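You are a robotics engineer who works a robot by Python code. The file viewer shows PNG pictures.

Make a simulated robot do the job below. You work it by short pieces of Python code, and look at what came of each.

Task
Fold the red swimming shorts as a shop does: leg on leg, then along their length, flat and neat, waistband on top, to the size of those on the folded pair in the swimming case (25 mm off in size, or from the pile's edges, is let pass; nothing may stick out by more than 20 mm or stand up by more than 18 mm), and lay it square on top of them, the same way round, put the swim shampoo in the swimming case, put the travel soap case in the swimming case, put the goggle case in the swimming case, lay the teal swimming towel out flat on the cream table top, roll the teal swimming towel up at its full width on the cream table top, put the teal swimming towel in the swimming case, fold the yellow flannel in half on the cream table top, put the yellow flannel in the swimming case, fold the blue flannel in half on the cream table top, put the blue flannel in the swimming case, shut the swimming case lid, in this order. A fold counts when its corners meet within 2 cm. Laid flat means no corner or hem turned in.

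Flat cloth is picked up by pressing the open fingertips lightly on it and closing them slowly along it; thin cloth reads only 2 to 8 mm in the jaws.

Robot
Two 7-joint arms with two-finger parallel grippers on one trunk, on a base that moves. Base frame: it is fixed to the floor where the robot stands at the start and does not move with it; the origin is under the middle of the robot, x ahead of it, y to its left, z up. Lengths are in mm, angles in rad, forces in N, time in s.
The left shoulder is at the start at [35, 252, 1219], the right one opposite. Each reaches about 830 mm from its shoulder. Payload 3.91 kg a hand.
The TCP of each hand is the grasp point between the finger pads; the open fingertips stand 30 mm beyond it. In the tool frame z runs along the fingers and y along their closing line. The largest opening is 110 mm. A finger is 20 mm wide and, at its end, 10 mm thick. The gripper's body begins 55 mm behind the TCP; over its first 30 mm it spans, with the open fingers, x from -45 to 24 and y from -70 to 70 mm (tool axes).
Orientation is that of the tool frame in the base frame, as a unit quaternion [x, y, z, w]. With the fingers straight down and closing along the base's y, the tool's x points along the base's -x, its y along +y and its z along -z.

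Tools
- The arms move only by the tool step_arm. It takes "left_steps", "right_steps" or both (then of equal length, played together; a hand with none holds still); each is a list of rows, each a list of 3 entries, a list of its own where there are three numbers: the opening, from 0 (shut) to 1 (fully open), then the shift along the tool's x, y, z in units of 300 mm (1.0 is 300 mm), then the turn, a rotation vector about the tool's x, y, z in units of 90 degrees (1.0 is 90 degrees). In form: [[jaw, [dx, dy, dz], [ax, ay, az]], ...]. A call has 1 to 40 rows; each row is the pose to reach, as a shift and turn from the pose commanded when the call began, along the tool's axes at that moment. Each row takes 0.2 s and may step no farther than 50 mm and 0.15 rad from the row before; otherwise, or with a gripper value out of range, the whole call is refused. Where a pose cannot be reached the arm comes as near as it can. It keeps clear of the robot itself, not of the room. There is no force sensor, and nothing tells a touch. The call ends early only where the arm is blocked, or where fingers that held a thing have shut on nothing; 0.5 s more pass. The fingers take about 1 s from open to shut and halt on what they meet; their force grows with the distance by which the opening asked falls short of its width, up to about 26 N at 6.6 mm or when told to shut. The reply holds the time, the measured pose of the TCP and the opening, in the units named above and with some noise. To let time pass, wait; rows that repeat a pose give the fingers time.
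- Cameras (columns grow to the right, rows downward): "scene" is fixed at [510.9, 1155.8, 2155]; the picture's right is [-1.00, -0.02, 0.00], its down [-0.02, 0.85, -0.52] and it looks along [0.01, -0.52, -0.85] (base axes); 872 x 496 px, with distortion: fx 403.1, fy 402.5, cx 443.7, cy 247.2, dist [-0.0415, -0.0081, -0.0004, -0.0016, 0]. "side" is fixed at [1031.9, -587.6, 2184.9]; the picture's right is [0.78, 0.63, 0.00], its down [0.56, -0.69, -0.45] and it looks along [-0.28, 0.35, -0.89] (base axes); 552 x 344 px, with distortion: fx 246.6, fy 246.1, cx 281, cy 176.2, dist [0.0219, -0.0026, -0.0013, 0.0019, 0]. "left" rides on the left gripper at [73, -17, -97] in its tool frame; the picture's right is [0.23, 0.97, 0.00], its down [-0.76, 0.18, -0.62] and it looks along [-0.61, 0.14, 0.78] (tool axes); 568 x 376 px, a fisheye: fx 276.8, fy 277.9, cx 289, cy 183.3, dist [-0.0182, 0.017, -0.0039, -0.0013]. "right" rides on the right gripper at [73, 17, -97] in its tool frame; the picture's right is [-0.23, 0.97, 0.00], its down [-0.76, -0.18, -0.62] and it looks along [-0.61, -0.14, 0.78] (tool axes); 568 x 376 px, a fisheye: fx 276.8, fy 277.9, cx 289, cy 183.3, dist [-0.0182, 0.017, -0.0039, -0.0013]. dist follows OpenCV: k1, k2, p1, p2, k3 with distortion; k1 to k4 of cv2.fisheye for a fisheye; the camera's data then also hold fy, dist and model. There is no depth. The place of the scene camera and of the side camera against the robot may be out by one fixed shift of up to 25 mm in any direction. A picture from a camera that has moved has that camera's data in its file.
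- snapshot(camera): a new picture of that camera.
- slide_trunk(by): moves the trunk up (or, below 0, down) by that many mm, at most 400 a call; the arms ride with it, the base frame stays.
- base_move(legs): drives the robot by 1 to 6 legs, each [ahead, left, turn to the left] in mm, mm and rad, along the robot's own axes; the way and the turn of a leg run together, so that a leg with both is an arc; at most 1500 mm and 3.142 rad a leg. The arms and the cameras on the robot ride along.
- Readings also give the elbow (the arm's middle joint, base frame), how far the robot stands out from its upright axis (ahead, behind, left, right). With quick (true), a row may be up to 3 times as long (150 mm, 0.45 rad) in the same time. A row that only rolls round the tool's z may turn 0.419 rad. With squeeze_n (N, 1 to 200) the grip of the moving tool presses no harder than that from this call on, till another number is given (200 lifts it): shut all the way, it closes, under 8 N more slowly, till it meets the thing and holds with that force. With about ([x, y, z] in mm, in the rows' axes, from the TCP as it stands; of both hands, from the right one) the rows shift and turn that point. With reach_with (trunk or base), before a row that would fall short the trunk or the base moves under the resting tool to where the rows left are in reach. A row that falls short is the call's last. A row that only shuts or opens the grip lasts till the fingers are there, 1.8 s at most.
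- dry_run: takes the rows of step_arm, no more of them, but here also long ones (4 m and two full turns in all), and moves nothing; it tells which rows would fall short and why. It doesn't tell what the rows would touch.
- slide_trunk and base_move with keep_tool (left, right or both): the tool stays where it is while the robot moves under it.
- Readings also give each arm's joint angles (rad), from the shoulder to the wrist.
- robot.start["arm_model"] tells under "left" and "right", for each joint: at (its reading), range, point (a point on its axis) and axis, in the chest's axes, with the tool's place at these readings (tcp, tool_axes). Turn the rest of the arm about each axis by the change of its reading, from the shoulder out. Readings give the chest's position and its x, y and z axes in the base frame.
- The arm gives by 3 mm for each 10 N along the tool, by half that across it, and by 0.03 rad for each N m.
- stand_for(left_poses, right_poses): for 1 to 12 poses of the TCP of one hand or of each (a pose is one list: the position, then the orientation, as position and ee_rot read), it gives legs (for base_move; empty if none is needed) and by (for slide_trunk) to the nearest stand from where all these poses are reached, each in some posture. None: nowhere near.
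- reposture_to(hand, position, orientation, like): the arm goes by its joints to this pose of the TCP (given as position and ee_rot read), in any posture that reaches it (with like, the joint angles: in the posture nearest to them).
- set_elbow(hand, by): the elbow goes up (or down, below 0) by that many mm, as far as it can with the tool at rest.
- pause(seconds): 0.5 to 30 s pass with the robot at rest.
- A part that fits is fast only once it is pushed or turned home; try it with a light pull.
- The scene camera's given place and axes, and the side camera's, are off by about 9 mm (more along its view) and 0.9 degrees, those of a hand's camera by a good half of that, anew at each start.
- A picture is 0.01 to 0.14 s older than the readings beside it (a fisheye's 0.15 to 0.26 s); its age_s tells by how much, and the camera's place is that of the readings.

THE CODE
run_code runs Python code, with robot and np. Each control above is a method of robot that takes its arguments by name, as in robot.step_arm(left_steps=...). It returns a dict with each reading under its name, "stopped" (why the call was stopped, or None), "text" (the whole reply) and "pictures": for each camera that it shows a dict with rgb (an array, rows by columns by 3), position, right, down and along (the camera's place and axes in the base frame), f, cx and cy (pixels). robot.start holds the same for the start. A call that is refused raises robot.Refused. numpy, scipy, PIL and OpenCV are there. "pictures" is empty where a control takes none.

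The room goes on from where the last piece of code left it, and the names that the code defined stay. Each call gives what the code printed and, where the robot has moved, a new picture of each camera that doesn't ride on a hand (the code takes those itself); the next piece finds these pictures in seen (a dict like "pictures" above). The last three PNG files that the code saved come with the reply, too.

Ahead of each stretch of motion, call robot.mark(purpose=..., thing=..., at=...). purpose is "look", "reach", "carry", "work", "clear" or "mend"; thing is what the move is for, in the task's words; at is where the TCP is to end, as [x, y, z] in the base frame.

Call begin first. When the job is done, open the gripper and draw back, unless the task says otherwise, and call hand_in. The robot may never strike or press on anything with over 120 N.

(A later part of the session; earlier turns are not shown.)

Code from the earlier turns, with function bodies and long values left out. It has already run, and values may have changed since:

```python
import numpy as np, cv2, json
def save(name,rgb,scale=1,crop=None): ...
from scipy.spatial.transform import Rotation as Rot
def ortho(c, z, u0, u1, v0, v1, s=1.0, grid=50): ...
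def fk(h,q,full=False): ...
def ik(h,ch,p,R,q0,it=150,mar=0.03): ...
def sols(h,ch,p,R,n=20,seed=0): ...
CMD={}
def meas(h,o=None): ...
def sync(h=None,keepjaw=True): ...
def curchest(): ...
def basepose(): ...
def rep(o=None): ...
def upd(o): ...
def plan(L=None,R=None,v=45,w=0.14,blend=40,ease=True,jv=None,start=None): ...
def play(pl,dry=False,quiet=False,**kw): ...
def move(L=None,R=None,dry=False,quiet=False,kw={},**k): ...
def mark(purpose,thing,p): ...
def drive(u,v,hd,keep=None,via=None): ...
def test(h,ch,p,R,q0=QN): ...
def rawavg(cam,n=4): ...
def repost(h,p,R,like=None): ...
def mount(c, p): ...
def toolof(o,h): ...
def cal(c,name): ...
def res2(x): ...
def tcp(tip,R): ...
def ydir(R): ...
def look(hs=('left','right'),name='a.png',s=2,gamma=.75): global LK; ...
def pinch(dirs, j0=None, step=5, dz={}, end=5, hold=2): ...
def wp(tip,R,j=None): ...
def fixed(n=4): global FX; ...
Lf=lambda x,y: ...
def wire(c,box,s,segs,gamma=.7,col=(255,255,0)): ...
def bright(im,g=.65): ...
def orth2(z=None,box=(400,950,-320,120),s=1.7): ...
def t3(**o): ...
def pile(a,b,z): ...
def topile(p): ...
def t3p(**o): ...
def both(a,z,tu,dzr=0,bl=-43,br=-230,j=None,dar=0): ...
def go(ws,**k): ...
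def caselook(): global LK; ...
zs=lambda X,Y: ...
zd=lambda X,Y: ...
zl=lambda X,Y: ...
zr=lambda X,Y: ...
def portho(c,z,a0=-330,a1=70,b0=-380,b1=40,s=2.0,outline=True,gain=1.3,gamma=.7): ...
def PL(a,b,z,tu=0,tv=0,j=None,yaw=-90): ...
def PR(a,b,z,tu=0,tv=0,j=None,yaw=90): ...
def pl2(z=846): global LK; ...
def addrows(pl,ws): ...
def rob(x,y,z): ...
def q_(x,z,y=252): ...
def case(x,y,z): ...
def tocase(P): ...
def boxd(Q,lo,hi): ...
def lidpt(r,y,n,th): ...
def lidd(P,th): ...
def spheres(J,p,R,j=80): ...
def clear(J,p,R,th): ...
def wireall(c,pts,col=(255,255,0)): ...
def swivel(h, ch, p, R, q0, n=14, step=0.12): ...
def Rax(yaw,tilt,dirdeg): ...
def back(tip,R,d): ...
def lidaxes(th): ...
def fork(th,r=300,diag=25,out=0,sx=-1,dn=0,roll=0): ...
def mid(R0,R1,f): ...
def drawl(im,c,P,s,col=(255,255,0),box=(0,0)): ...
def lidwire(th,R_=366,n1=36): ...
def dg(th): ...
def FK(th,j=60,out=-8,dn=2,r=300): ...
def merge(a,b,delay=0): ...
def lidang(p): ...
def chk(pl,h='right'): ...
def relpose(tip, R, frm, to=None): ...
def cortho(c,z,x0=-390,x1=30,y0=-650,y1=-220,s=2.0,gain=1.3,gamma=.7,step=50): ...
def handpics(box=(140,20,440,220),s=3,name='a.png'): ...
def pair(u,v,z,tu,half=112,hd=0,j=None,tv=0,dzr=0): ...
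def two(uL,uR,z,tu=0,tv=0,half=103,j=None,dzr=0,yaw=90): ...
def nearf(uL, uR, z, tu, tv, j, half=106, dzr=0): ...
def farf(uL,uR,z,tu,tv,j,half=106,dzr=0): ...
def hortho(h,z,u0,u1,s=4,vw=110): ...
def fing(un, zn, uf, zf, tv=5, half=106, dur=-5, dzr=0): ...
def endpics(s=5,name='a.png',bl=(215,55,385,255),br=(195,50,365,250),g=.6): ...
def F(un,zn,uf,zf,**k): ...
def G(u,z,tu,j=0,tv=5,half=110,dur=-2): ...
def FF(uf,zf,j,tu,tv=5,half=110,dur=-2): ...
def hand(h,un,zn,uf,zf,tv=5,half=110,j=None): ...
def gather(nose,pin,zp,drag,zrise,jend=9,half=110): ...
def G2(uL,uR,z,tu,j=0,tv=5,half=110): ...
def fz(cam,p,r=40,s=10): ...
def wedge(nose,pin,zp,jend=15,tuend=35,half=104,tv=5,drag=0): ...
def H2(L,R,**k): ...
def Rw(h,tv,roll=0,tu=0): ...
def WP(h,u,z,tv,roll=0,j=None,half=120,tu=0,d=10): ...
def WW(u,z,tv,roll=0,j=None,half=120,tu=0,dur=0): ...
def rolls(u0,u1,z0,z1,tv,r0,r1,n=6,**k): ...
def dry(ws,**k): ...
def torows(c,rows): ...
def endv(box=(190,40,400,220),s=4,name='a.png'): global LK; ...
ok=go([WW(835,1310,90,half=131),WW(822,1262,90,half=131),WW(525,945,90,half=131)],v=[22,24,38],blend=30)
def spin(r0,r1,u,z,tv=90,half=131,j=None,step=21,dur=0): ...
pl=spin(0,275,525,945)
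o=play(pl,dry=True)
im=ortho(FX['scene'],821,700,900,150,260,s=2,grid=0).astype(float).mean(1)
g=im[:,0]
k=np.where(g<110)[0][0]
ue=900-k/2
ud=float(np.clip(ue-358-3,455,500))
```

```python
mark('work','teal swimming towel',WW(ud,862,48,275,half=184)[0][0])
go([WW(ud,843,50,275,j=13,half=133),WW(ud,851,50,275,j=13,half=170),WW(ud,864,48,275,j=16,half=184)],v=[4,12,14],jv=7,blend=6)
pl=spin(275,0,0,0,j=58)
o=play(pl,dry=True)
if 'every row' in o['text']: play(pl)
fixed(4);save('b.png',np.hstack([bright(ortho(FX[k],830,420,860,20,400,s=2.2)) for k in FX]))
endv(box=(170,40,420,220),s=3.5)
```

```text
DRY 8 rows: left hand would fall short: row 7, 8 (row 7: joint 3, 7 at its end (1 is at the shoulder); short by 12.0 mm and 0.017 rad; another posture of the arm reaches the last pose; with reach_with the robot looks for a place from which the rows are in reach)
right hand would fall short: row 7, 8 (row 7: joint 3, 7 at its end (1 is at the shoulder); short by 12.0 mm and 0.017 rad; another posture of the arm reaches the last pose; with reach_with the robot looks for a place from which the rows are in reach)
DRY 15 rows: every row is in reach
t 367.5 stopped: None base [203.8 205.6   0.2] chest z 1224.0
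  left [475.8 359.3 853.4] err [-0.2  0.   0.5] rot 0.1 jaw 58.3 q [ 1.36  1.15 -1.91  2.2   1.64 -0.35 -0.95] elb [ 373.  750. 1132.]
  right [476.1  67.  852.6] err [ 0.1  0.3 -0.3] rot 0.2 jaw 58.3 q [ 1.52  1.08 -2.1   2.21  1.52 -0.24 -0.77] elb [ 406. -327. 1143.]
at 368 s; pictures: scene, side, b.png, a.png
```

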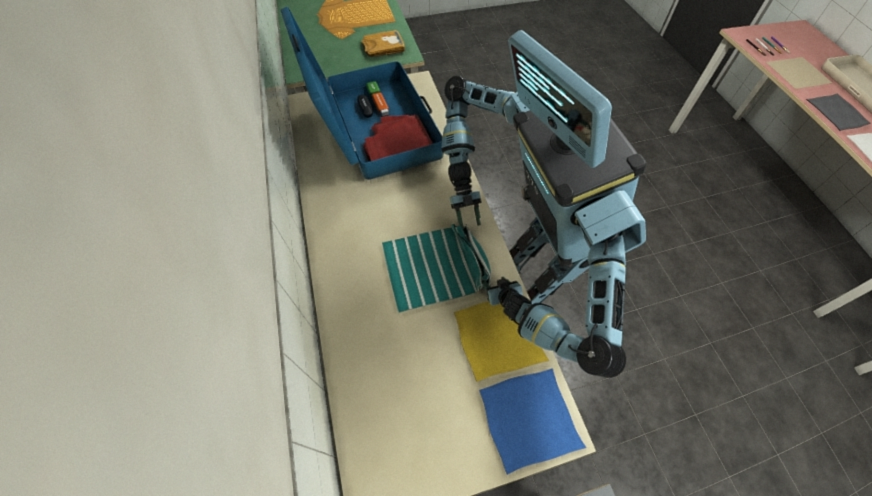

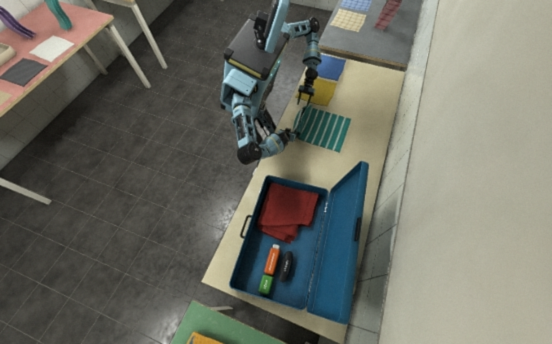

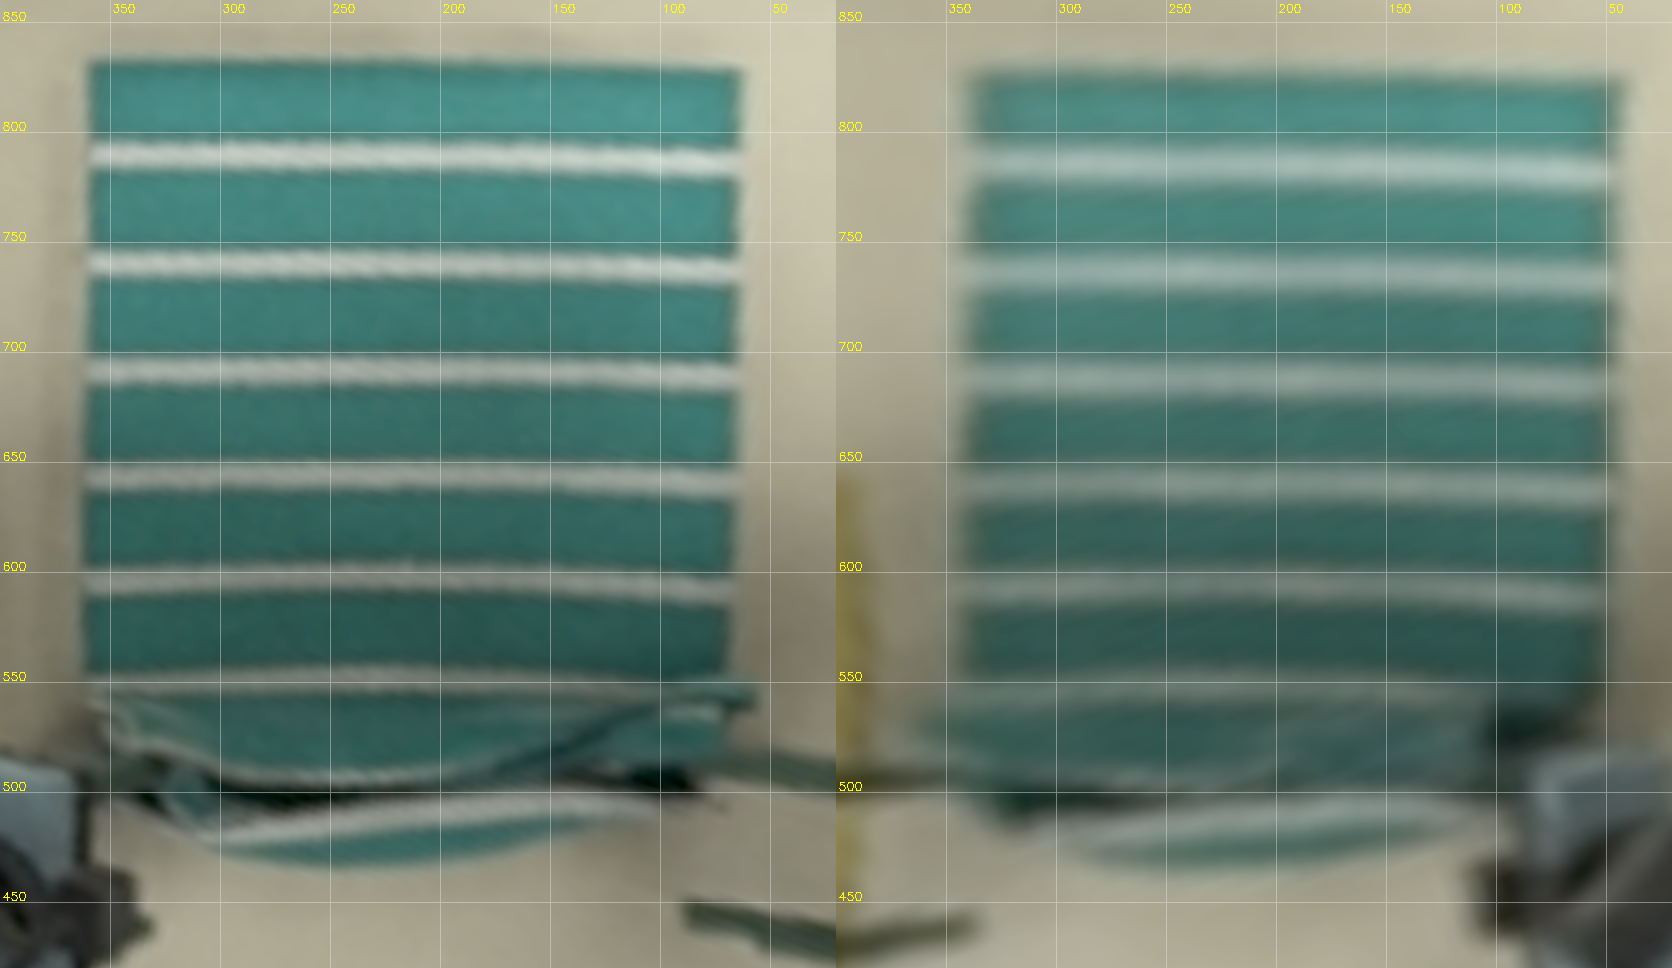

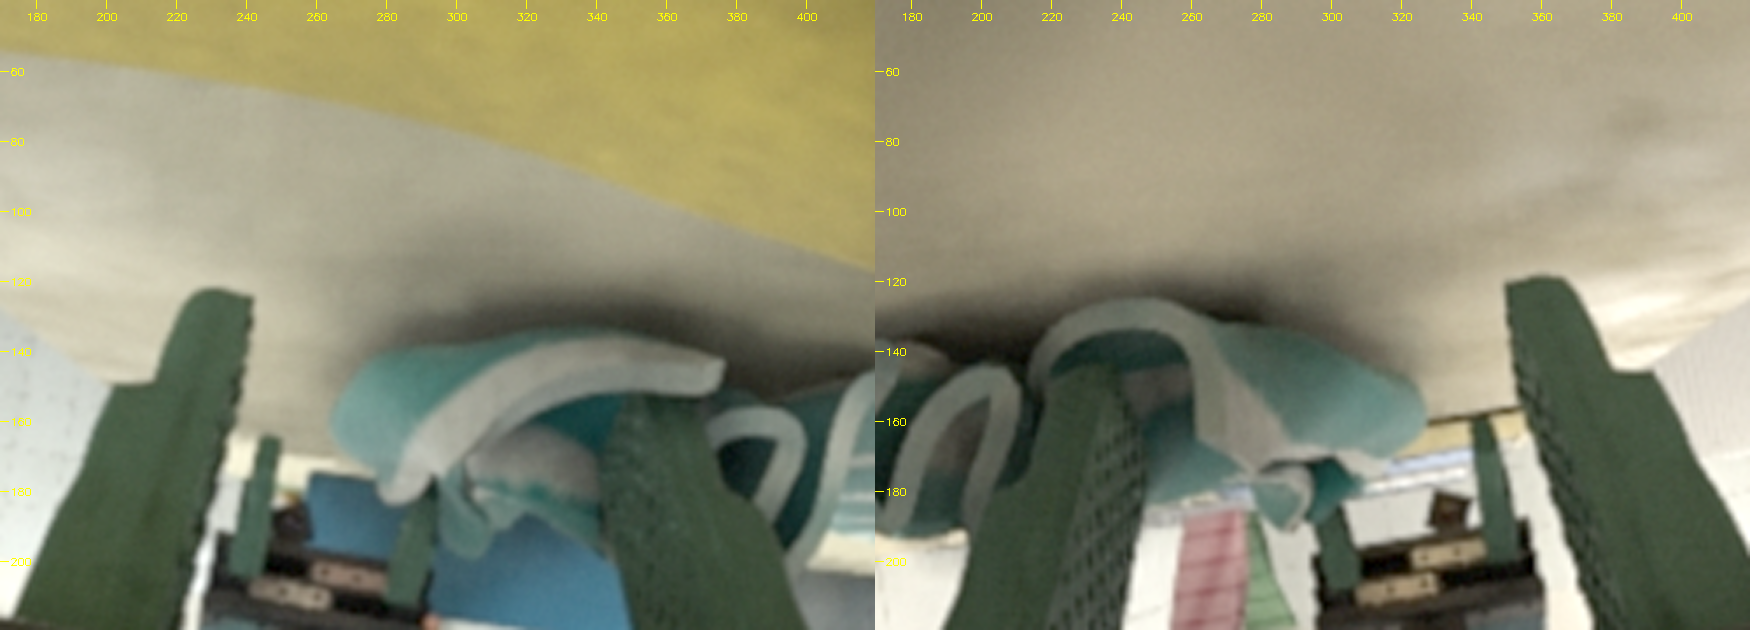

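```python
def must(ws,**k):
    if not go(ws,**k): raise RuntimeError('not in reach: nothing moved')
def mustplay(pl,**kw):
    o=play(pl,dry=True)
    if 'every row' not in o['text']: raise RuntimeError('not in reach: nothing moved')
    return play(pl,**kw)
mark('mend','teal swimming towel',WW(470,885,32,0,half=134)[0][0])
must([WW(470,852,46,0,j=58,half=138),WW(470,885,32,0,j=50,half=134)],v=[10,16],blend=8)
fixed(4);save('b.png',np.hstack([bright(ortho(FX[k],830,400,640,20,400,s=2.3)) for k in FX]))
endv(box=(170,20,420,220),s=3.5)
save('c.png',np.hstack([hortho(h,826,410,590,s=4,vw=150) for h in('left','right')]))
```

```text
DRY 5 rows: every row is in reach
t 369.0 stopped: None base [203.8 205.7   0.2] chest z 1223.2
  left [469.8 357.6 901.7] err [-0.2 -0.  -0.3] rot 0.2 jaw 51.3 q [ 1.54  1.11 -1.87  2.44  1.14 -0.77 -0.22] elb [ 397.  744. 1155.]
  right [469.6  68.9 901.4] err [-0.4  0.5 -0.6] rot 0.3 jaw 51.3 q [ 1.63  1.05 -1.97  2.44  1.08 -0.73 -0.1 ] elb [ 425. -321. 1163.]
at 369 s; pictures: scene, side, b.png, a.png, c.png
```

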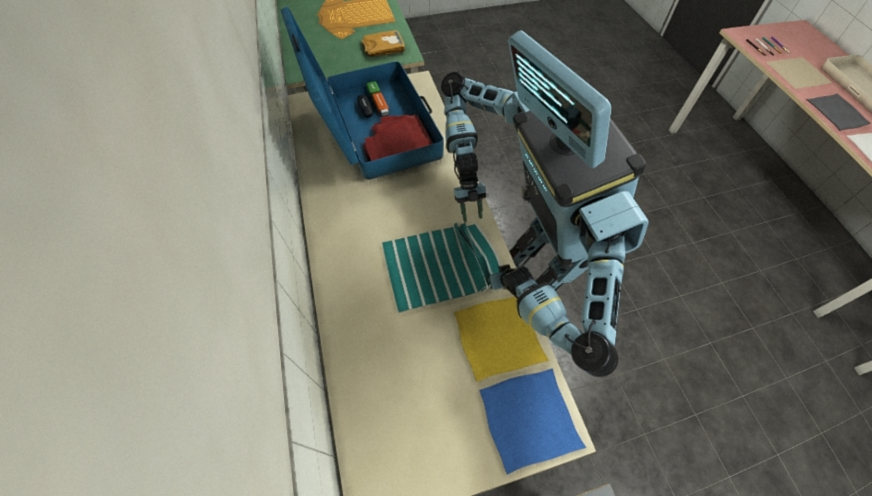

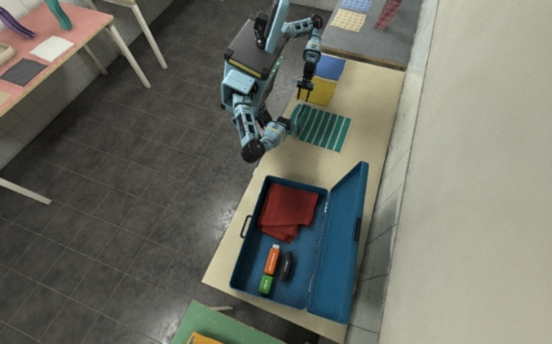

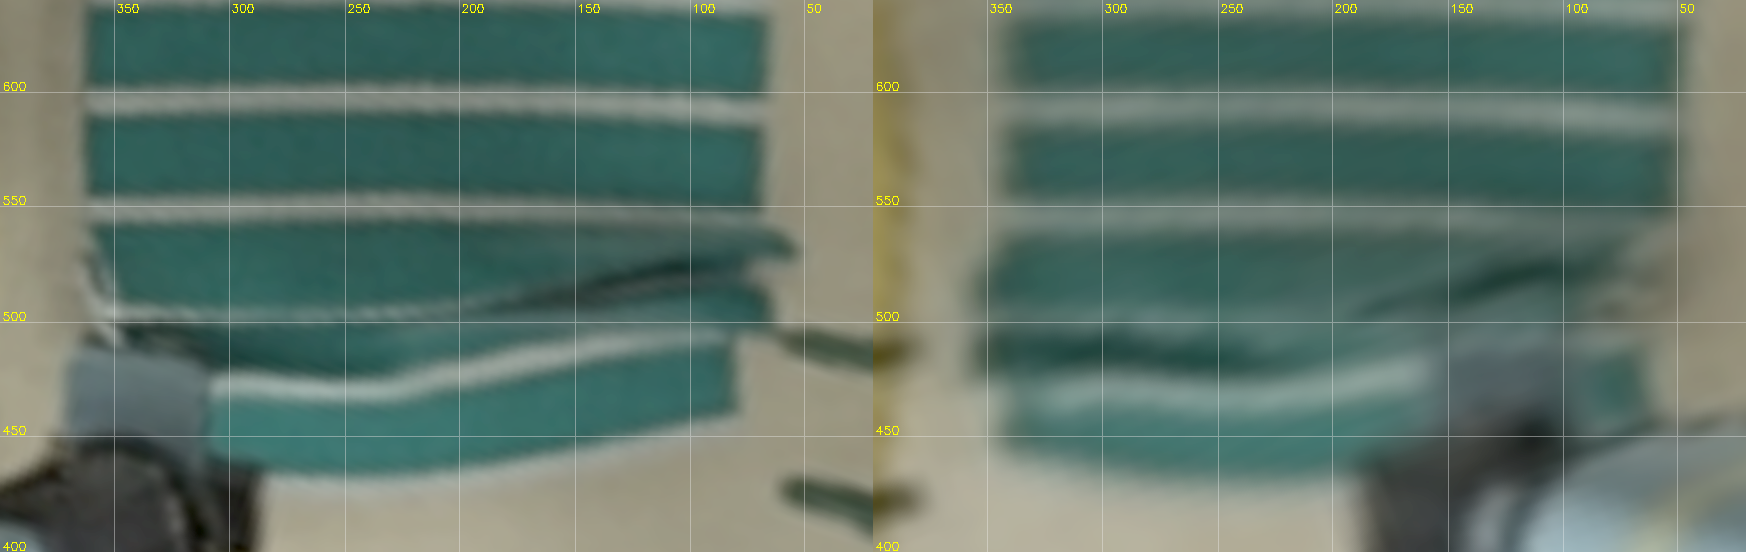

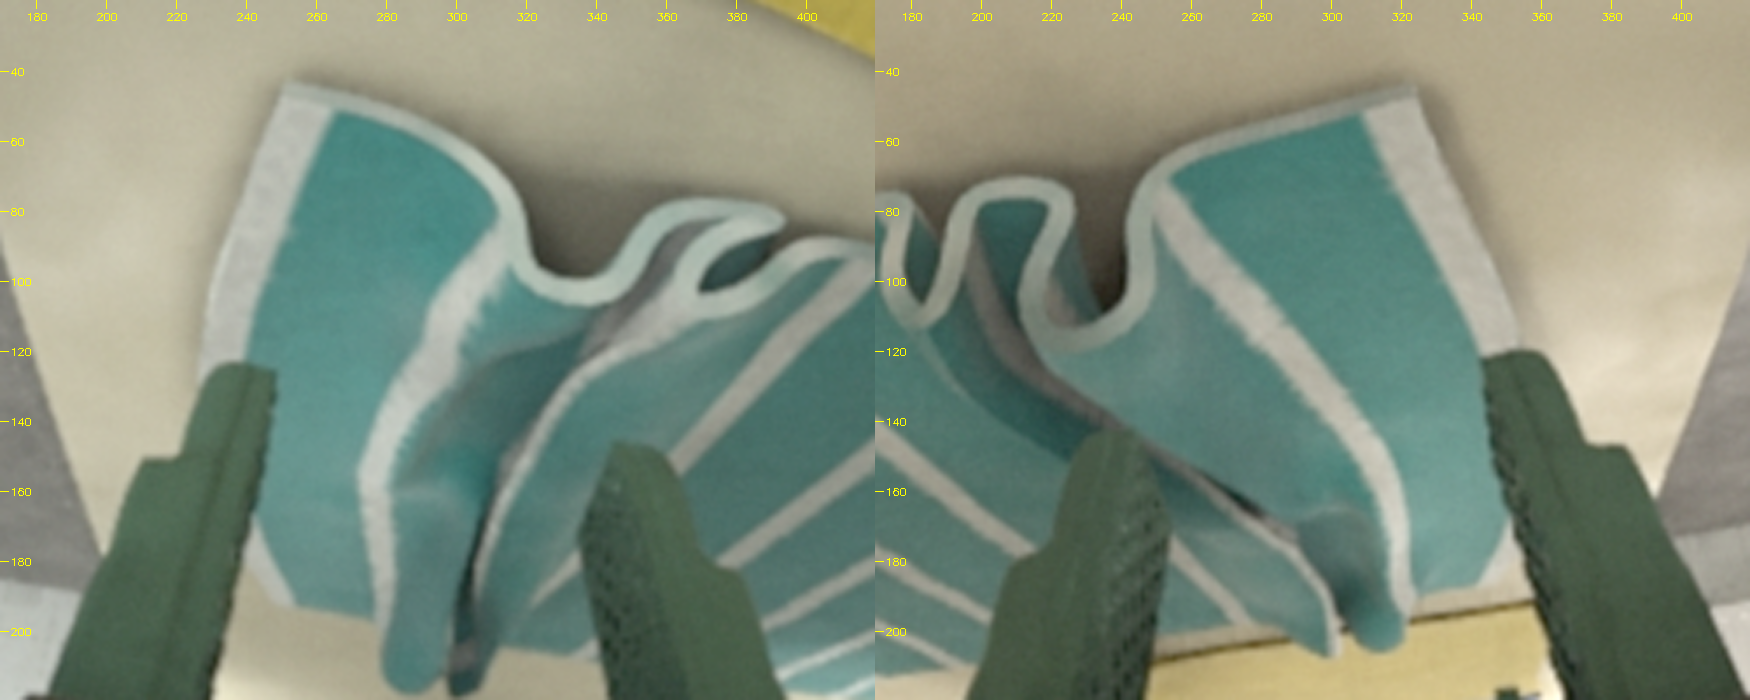

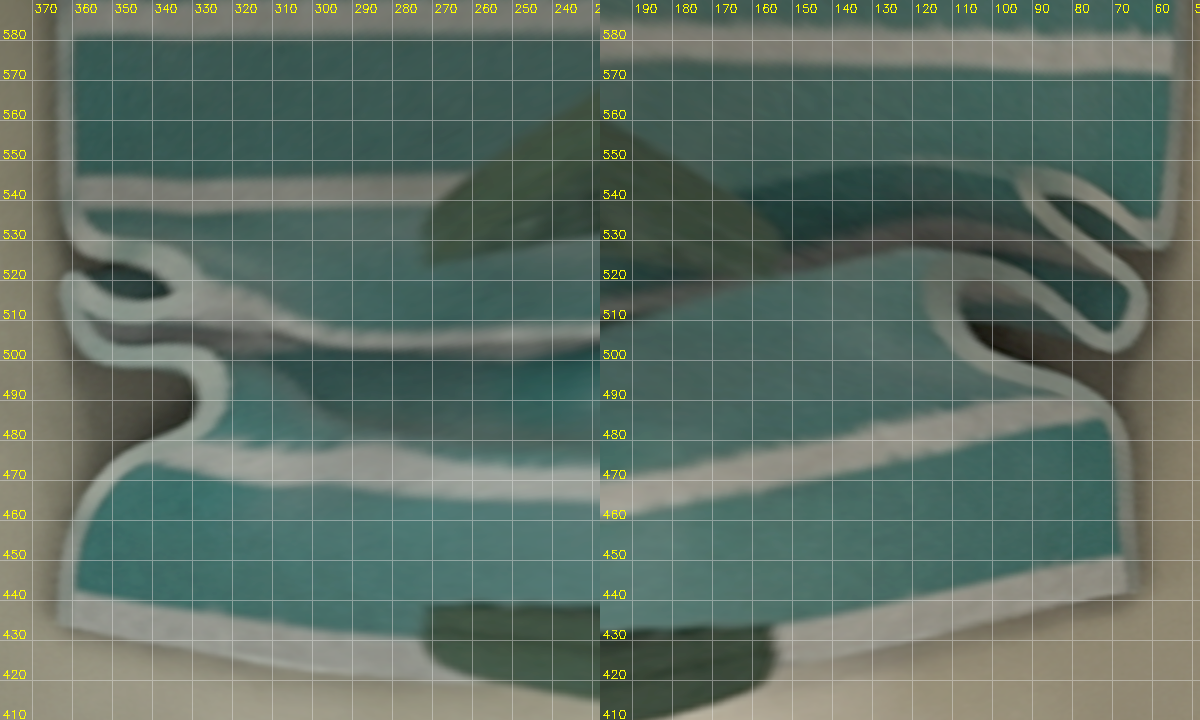

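```python
def seq(a,b,n):
    # a,b: (u,z,tv,roll,half)
    a,b=np.array(a,float),np.array(b,float)
    return [WW(*(a+(b-a)*f)[:4],half=(a+(b-a)*f)[4]) for f in np.linspace(0,1,n+1)[1:]]
for tvg in (45,55):
    print('tv',tvg)
    A=seq((470,885,32,0,134),(450,870,tvg,-180,134),4)+[WW(445,832,tvg,-180,half=130)]
    dry(A)
    dry(A+seq((445,832,tvg,-180,130),(450,880,tvg+5,-165,130),1)+seq((450,880,tvg+5,-165,130),(520,945,90,0,131),5))
print('slide out')
B=[WW(520,945,90)]+rolls(520,520,945,945,90,0,275,n=8,half=131)
for ud in (480,530):
    dry(B+[WW(ud,840,50,275,half=131),WW(ud,843,50,275,half=133),WW(ud,851,50,268,half=168),WW(ud,864,48,245,half=184)])
```

```text
tv 45
DRY 25 rows: every row is in reach
DRY 48 rows: left hand would fall short: row 19, 22, 23, 24, 25, 26, 27, 28, 29, 30, 31, 32, 33, 34, 35, 36, 37, 38, 39, 40 (row 19: joint 3, 7 at its end (1 is at the shoulder); short by 1.0 mm and 0.07 rad; another posture of the arm reaches the last pose; with reach_with the robot looks for a place from which the rows are in reach)
right hand would fall short: row 24 (row 24: joint 3, 7 at its end (1 is at the shoulder); short by 6.0 mm and 0.14 rad; another posture of the arm reaches the last pose; with reach_with the robot looks for a place from which the rows are in reach)
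tv 55
DRY 25 rows: left hand would fall short: row 20, 21, 22, 23, 24 (row 20: joint 3, 7 at its end (1 is at the shoulder); short by 2.0 mm and 0.14 rad; another posture of the arm reaches the last pose; with reach_with the robot looks for a place from which the rows are in reach)
DRY 48 rows: left hand would fall short: row 16, 17, 18, 19, 20, 21 (row 16: joint 3, 7 at its end (1 is at the shoulder); short by 2.0 mm and 0.07 rad; another posture of the arm reaches the last pose; with reach_with the robot looks for a place from which the rows are in reach)
slide out
DRY 52 rows: every row is in reach
DRY 52 rows: every row is in reach
at 369 s; pictures: scene, side
```

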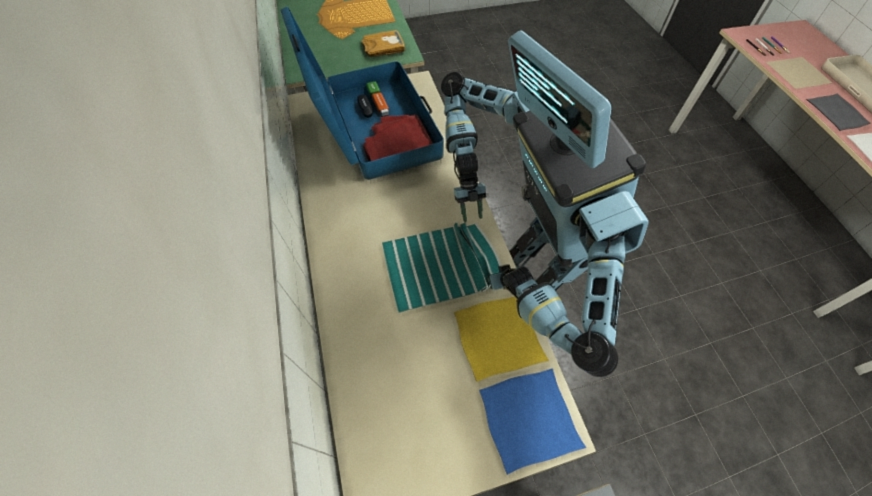

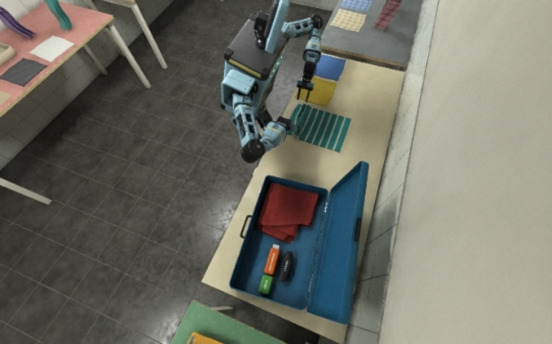

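```python
def chain(pts,n=2):
    out=[]
    for a,b in zip(pts,pts[1:]): out+=seq(a,b,n)
    return out
for tvg in (45,40):
    A=seq((470,885,32,0,134),(450,870,tvg,-180,134),4)+[WW(445,832,tvg,-180,half=130)]
    for P in ([(445,832,tvg,-180,130),(448,868,tvg,-155,130),(470,915,55,-105,130),(500,940,75,-50,131),(520,945,90,0,131)],
              [(445,832,tvg,-180,130),(448,872,tvg-3,-150,130),(470,920,48,-90,130),(500,942,70,-35,131),(520,945,90,20,131)]):
        dry(A+chain(P))
```

```text
DRY 48 rows: left hand would fall short: row 19 (row 19: joint 3, 7 at its end (1 is at the shoulder); short by 2.0 mm and 0.07 rad; another posture of the arm reaches the last pose; with reach_with the robot looks for a place from which the rows are in reach)
DRY 51 rows: left hand would fall short: row 18 (row 18: joint 3, 7 at its end (1 is at the shoulder); short by 1.0 mm and 0.07 rad; another posture of the arm reaches the last pose; with reach_with the robot looks for a place from which the rows are in reach)
DRY 48 rows: every row is in reach
DRY 51 rows: every row is in reach
at 369 s; pictures: scene, side
```

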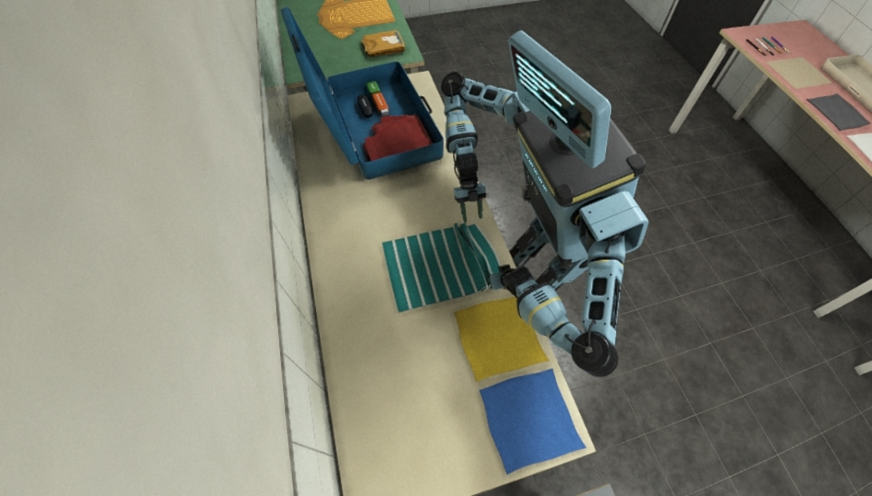

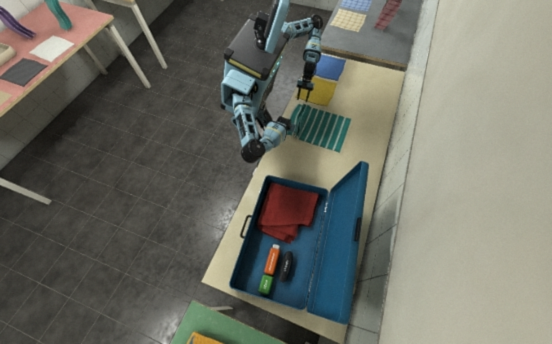

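```python
mark('reach','teal swimming towel',WW(431,831.3,40,-180,half=130)[0][0])
mustplay(spin(0,-180,0,0,j=34),quiet=True)
must([WW(445,850,40,-180,j=34,half=130,dur=8),WW(445,831.3,40,-180,j=34,half=130,dur=8)],v=[16,9],blend=6)
ws=[WW(430.5,831.3,40,-180,j=5,half=130,dur=8),WW(430.5,831.4,40,-180,j=0,half=130,dur=8)]
pl=plan([w[0] for w in ws],[w[1] for w in ws],v=5,jv=6,ease=False,blend=0)
for h in pl: pl[h]+=[pl[h][-1]]*2
mustplay(pl)
endv(box=(170,40,420,220),s=3.5)
```

```text
DRY 10 rows: every row is in reach
DRY 6 rows: every row is in reach
t 374.2 stopped: None base [203.8 205.6   0.2] chest z 1224.7
  left [445.1 355.2 851.4] err [ 0.1 -0.7  4.8] rot 0.9 jaw 33.5 q [ 1.81  0.97 -2.48  2.34  0.62 -0.27 -2.95] elb [ 438.  721. 1186.]
  right [452.6  70.4 848.9] err [-0.4  0.3  2.3] rot 0.5 jaw 34.3 q [ 1.74  0.95 -2.38  2.33  0.67 -0.32 -2.96] elb [ 448. -304. 1172.]
DRY 8 rows: every row is in reach
t 376.5 stopped: None base [203.8 205.6   0.2] chest z 1224.6
  left [430.9 355.2 851.7] err [ 0.4 -0.7  5. ] rot 0.8 jaw 4.8 q [ 1.76  1.   -2.45  2.37  0.57 -0.31 -2.93] elb [ 427.  728. 1178.]
  right [439.   70.9 849.2] err [0.5 0.7 2.5] rot 0.7 jaw 4.2 q [ 1.69  0.98 -2.35  2.36  0.61 -0.36 -2.94] elb [ 438. -311. 1163.]
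at 377 s; pictures: scene, side, a.png
```

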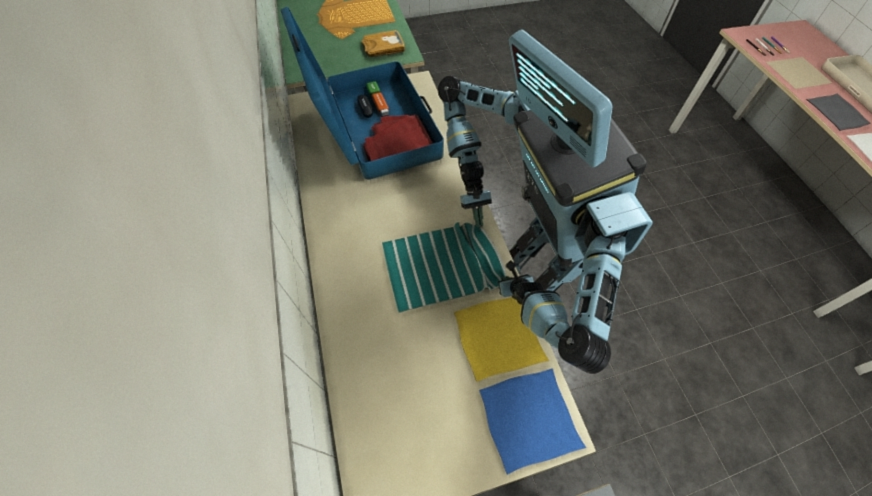

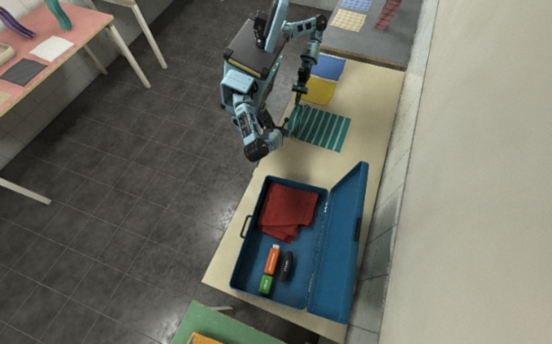

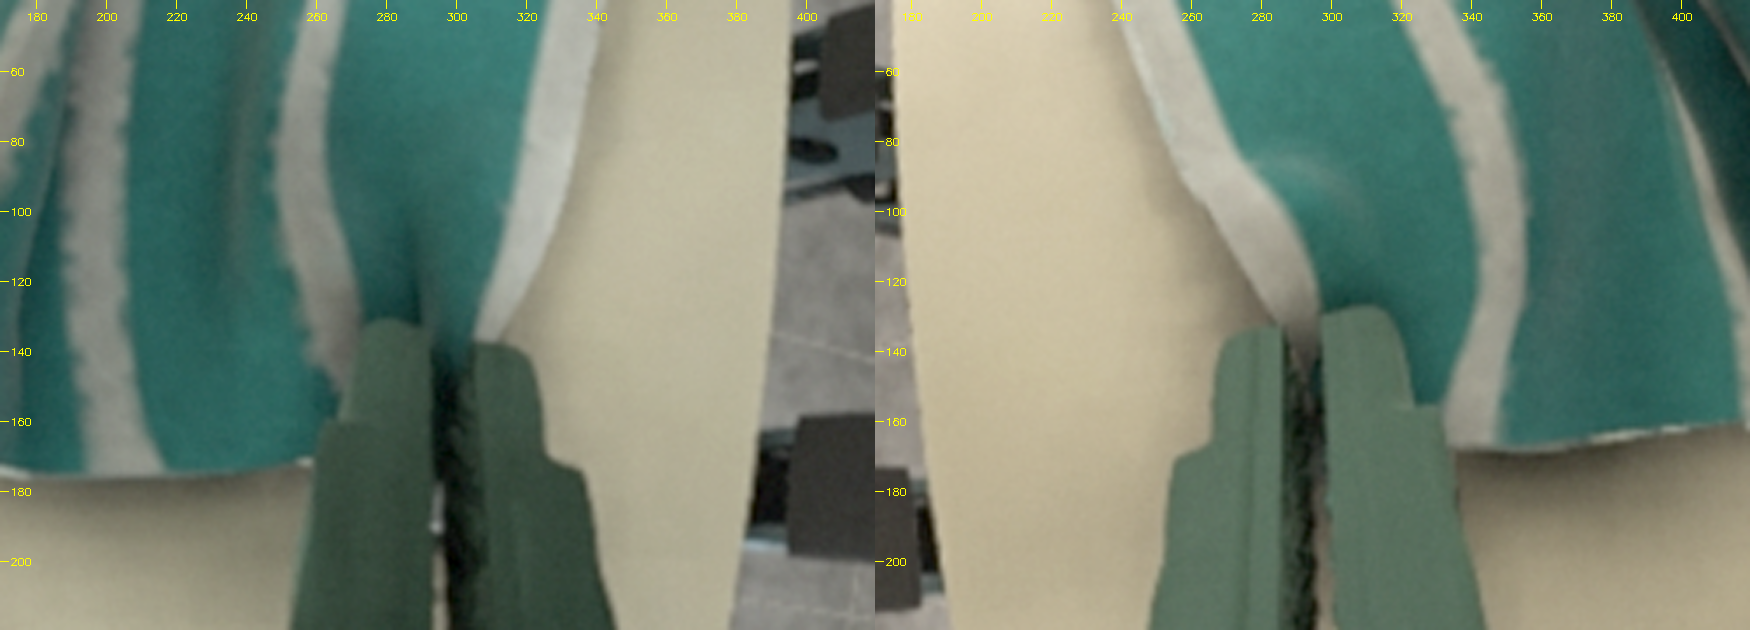

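```python
mark('work','teal swimming towel',WW(525,945,90,0,half=131)[0][0])
P=[(434,832,40,-180,130),(438,876,38,-160,130),(462,925,48,-100,130),(500,944,72,-45,131),(525,945,90,0,131)]
must(chain(P),v=20,w=.147,blend=10)
mustplay(spin(0,275,0,0))
fixed(3);save('b.png',np.hstack([fz('scene',[620,213,880],62,7),fz('side',[620,213,880],62,7)]))
endv(box=(150,0,440,240),s=3)
```

```text
DRY 24 rows: every row is in reach
t 381.8 stopped: None base [203.8 205.7   0.2] chest z 1223.9
  left [525.  363.5 945.9] err [ 0.  -0.5  0.9] rot 0.2 jaw 3.9 q [ 0.61  1.09 -0.96  1.96  2.77 -0.82 -2.01] elb [ 307.  741. 1058.]
  right [524.8  62.5 945.3] err [-0.2  0.5  0.3] rot 0.3 jaw 2.9 q [ 0.61  1.07 -0.97  1.98  2.76 -0.78 -2.  ] elb [ 315. -327. 1052.]
DRY 15 rows: every row is in reach
t 385.3 stopped: None base [203.8 205.6   0.2] chest z 1223.4
  left [525.2 363.7 945.6] err [ 0.2 -0.3  0.6] rot 0.1 jaw 3.6 q [ 0.51  1.06 -0.82  1.96  2.67 -0.85  2.88] elb [ 296.  735. 1044.]
  right [525.   62.4 945.6] err [0.  0.4 0.6] rot 0.1 jaw 2.7 q [ 0.54  1.04 -0.87  1.98  2.67 -0.79  2.88] elb [ 306. -323. 1041.]
at 386 s; pictures: scene, side, b.png, a.png
```

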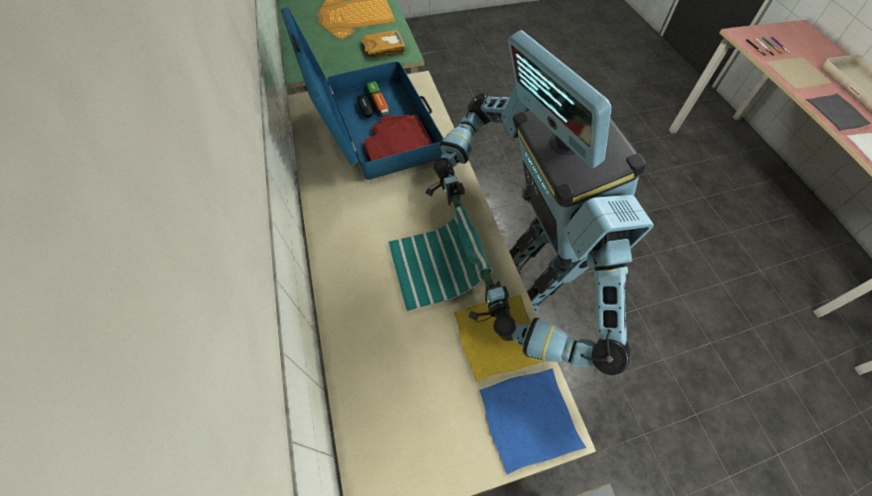

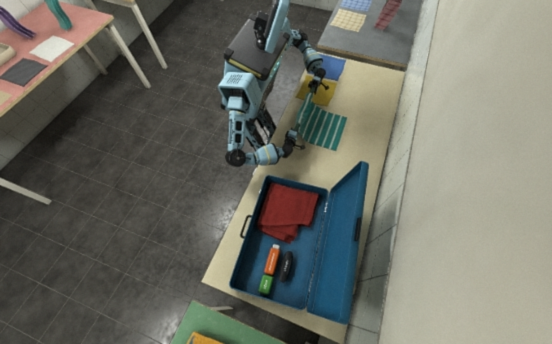

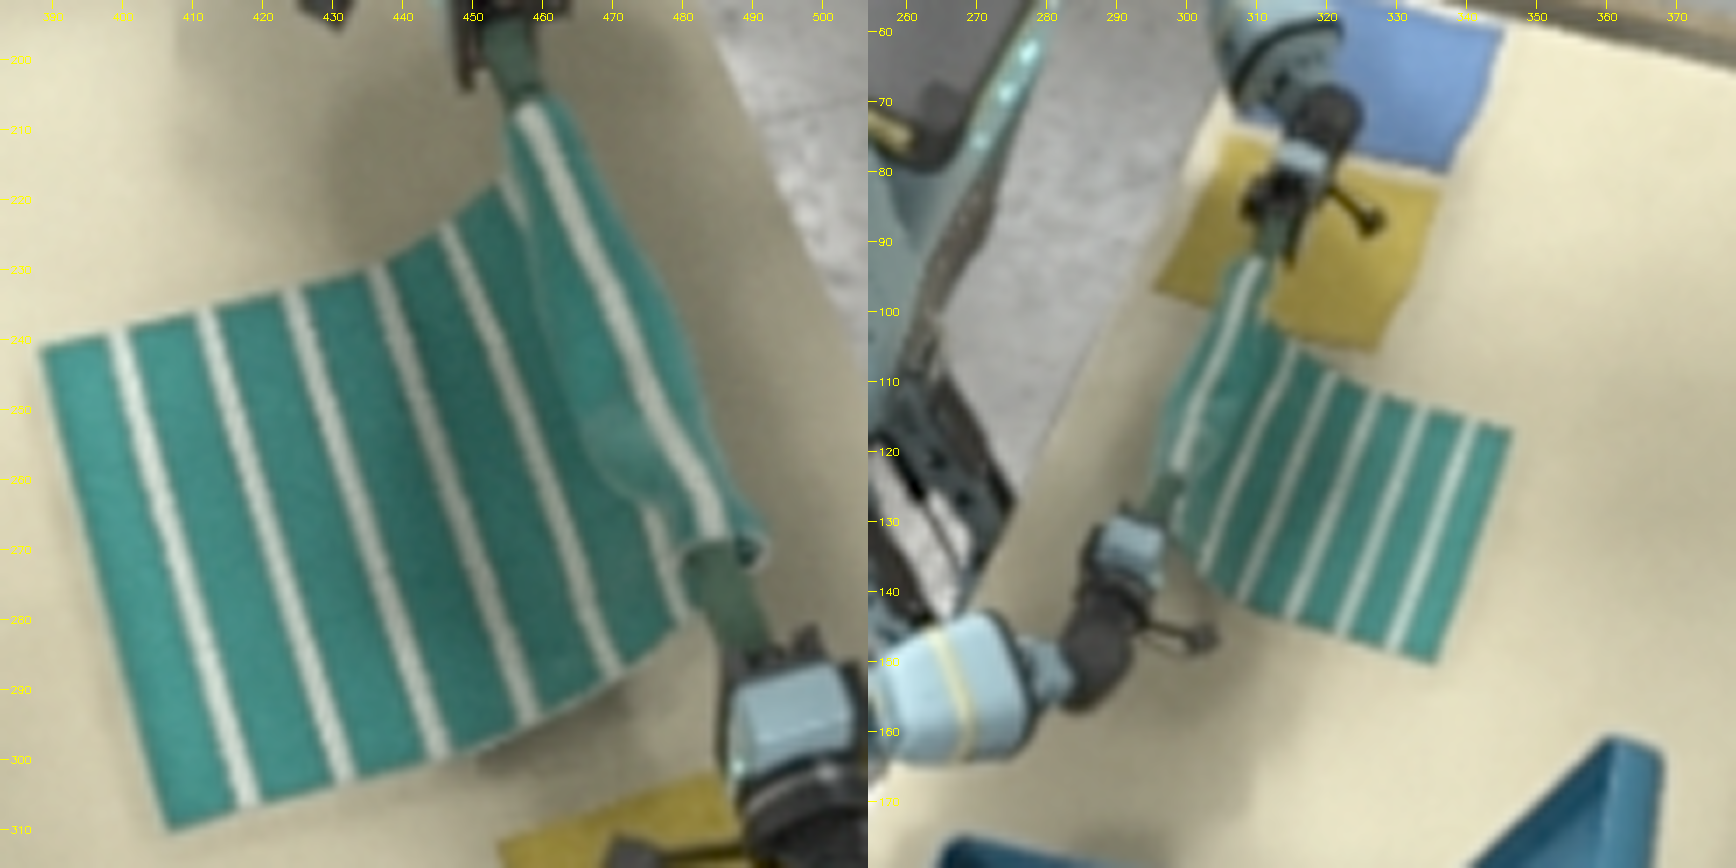

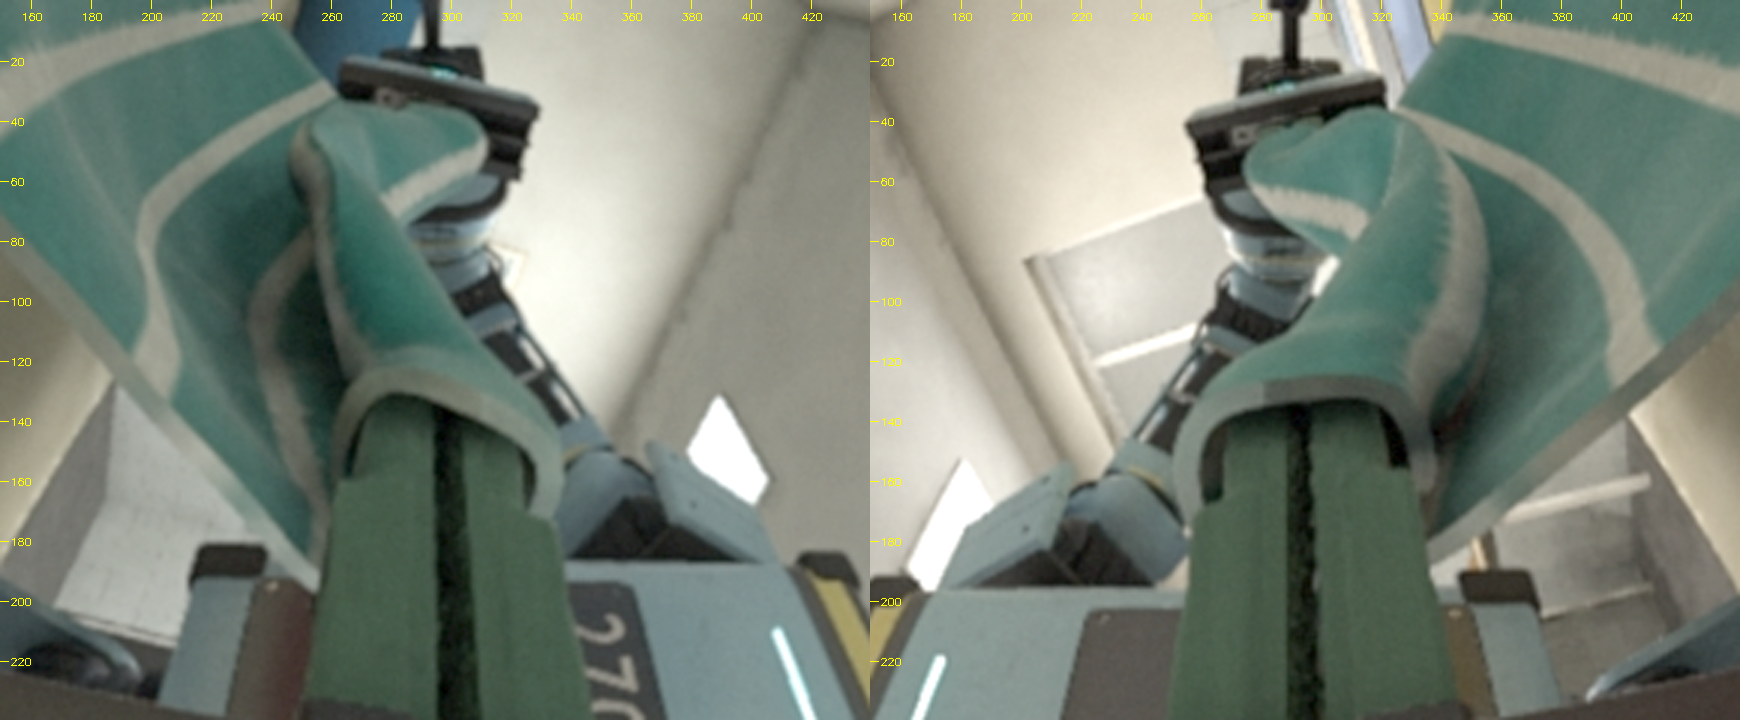

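```python
def farend(cam='scene'):
    im=ortho(FX[cam],821,560,900,150,260,s=2,grid=0).astype(float).mean(1);k=np.where(im[:,0]<110)[0][0];return 900-k/2
ue=farend();ud=float(np.clip(ue-345,452,500));print(ue,ud)
down=[WW((525+ud)/2,895,70,275,half=131),WW(ud,842,50,275,half=131)]
out=[WW(ud,845,50,275,j=11,half=133),WW(ud,853,50,268,j=11,half=166),WW(ud,866,47,245,j=14,half=182)]
o=dry(down+out)
assert 'every row' in o['text']
mark('work','teal swimming towel',down[-1][0][0])
must(down,v=[18,14])
fixed(3);save('b.png',np.hstack([bright(ortho(FX[k],830,400,840,20,400,s=2.2)) for k in FX]))
endv(box=(150,0,440,240),s=3)
```

```text
806.5 461.5
DRY 11 rows: right hand would fall short: row 9, 10, 11 (row 9: joint 3, 7 at its end (1 is at the shoulder); short by 5.0 mm and 0.07 rad; another posture of the arm reaches the last pose; with reach_with the robot looks for a place from which the rows are in reach)
Traceback (most recent call last):
  File "code157", line 7, in <module>
    assert 'every row' in o['text']
           ^^^^^^^^^^^^^^^^^^^^^^^^
AssertionError
at 386 s; pictures: scene, side
```

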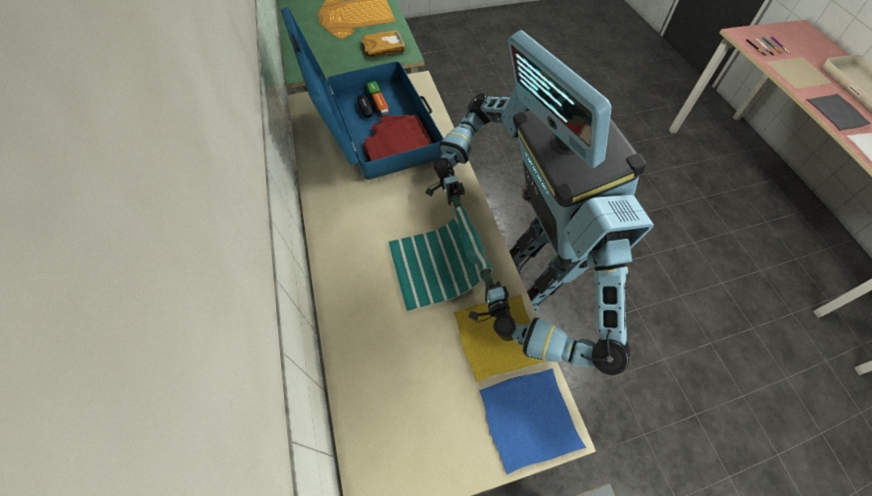

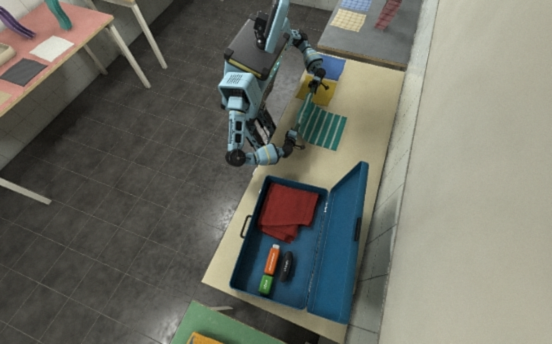

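```python
def downout(ud,z,r,tv,j,half=131,u0=525,dh=35):
    down=[WW((u0+ud)/2,(945+z)/2,(90+tv)/2,(275+r)/2,half=half),WW(ud,z,tv,r,half=half)]
    out=[WW(ud,z+3,tv,r,j=j,half=half+2),WW(ud,z+11,tv,r-8,j=j,half=half+dh),WW(ud,z+24,tv-3,r-35,j=j+3,half=half+dh+16)]
    return down,out
for ud,r,tv in ((464,275,54),(464,266,50),(464,268,54),(470,270,52)):
    d,o_=downout(ud,843,r,tv,11);print(ud,r,tv);dry(d+o_)
```

```text
464 275 54
DRY 11 rows: every row is in reach
464 266 50
DRY 11 rows: every row is in reach
464 268 54
DRY 11 rows: every row is in reach
470 270 52
DRY 11 rows: every row is in reach
at 386 s; pictures: scene, side
```

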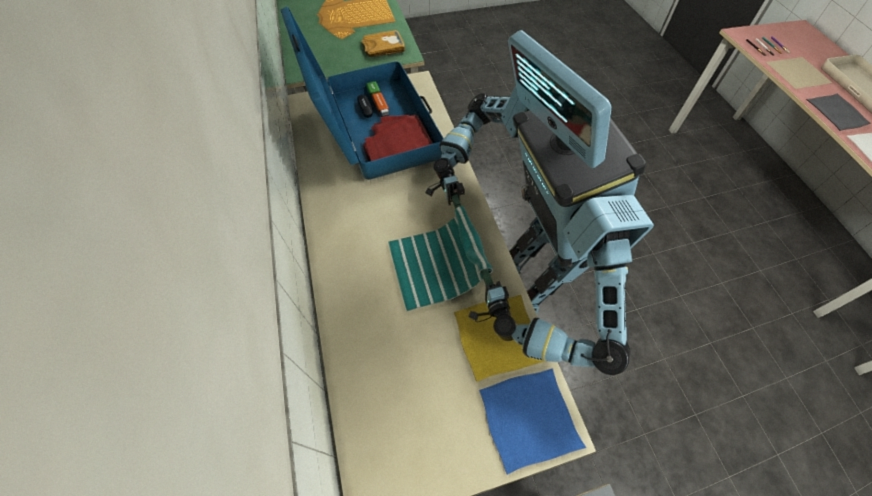

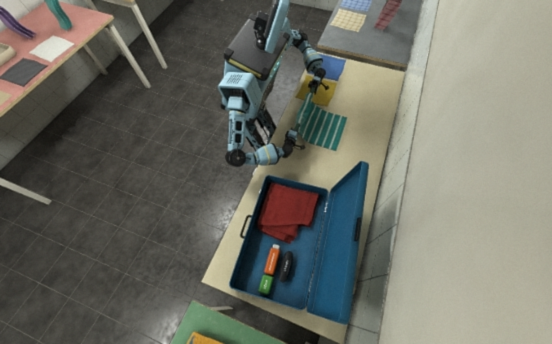

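```python
down,out=downout(464,844,272,53,11)
assert 'every row' in dry(down+out)['text']
mark('work','teal swimming towel',down[-1][0][0])
must(down,v=[18,14])
fixed(3);save('b.png',np.hstack([bright(ortho(FX[k],830,400,640,20,400,s=2.2)) for k in FX]))
mark('clear','teal swimming towel',out[-1][0][0])
must(out,v=[4,11,14],jv=6,blend=6)
fixed(3);save('c.png',np.hstack([bright(ortho(FX[k],830,400,640,20,400,s=2.2)) for k in FX]))
endv(box=(150,0,440,240),s=3)
```

```text
DRY 11 rows: every row is in reach
DRY 8 rows: every row is in reach
t 388.1 stopped: None base [203.8 205.6   0.2] chest z 1223.2
  left [463.9 359.5 857. ] err [-0.1 -0.5  1. ] rot 0.2 jaw 3.5 q [ 1.77  1.05 -2.44  2.22  2.57 -0.09  2.94] elb [ 416.  737. 1177.]
  right [464.5  66.6 856.1] err [0.5 0.6 0.1] rot 0.4 jaw 2.7 q [ 1.74  1.01 -2.42  2.23  2.51 -0.04  3.03] elb [ 433. -317. 1171.]
DRY 10 rows: every row is in reach
t 390.5 stopped: None base [203.8 205.7   0.2] chest z 1224.1
  left [464.5 410.6 881.3] err [0.5 0.2 0.4] rot 0.4 jaw 13.9 q [ 1.84  1.28 -2.4   2.26  2.1  -0.32  2.74] elb [ 351.  770. 1194.]
  right [463.9  16.4 880.9] err [-0.1  0.8  0. ] rot 0.3 jaw 12.2 q [ 1.92  1.2  -2.51  2.28  2.16 -0.21  2.72] elb [ 381. -350. 1202.]
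at 391 s; pictures: scene, side, b.png, c.png, a.png
```

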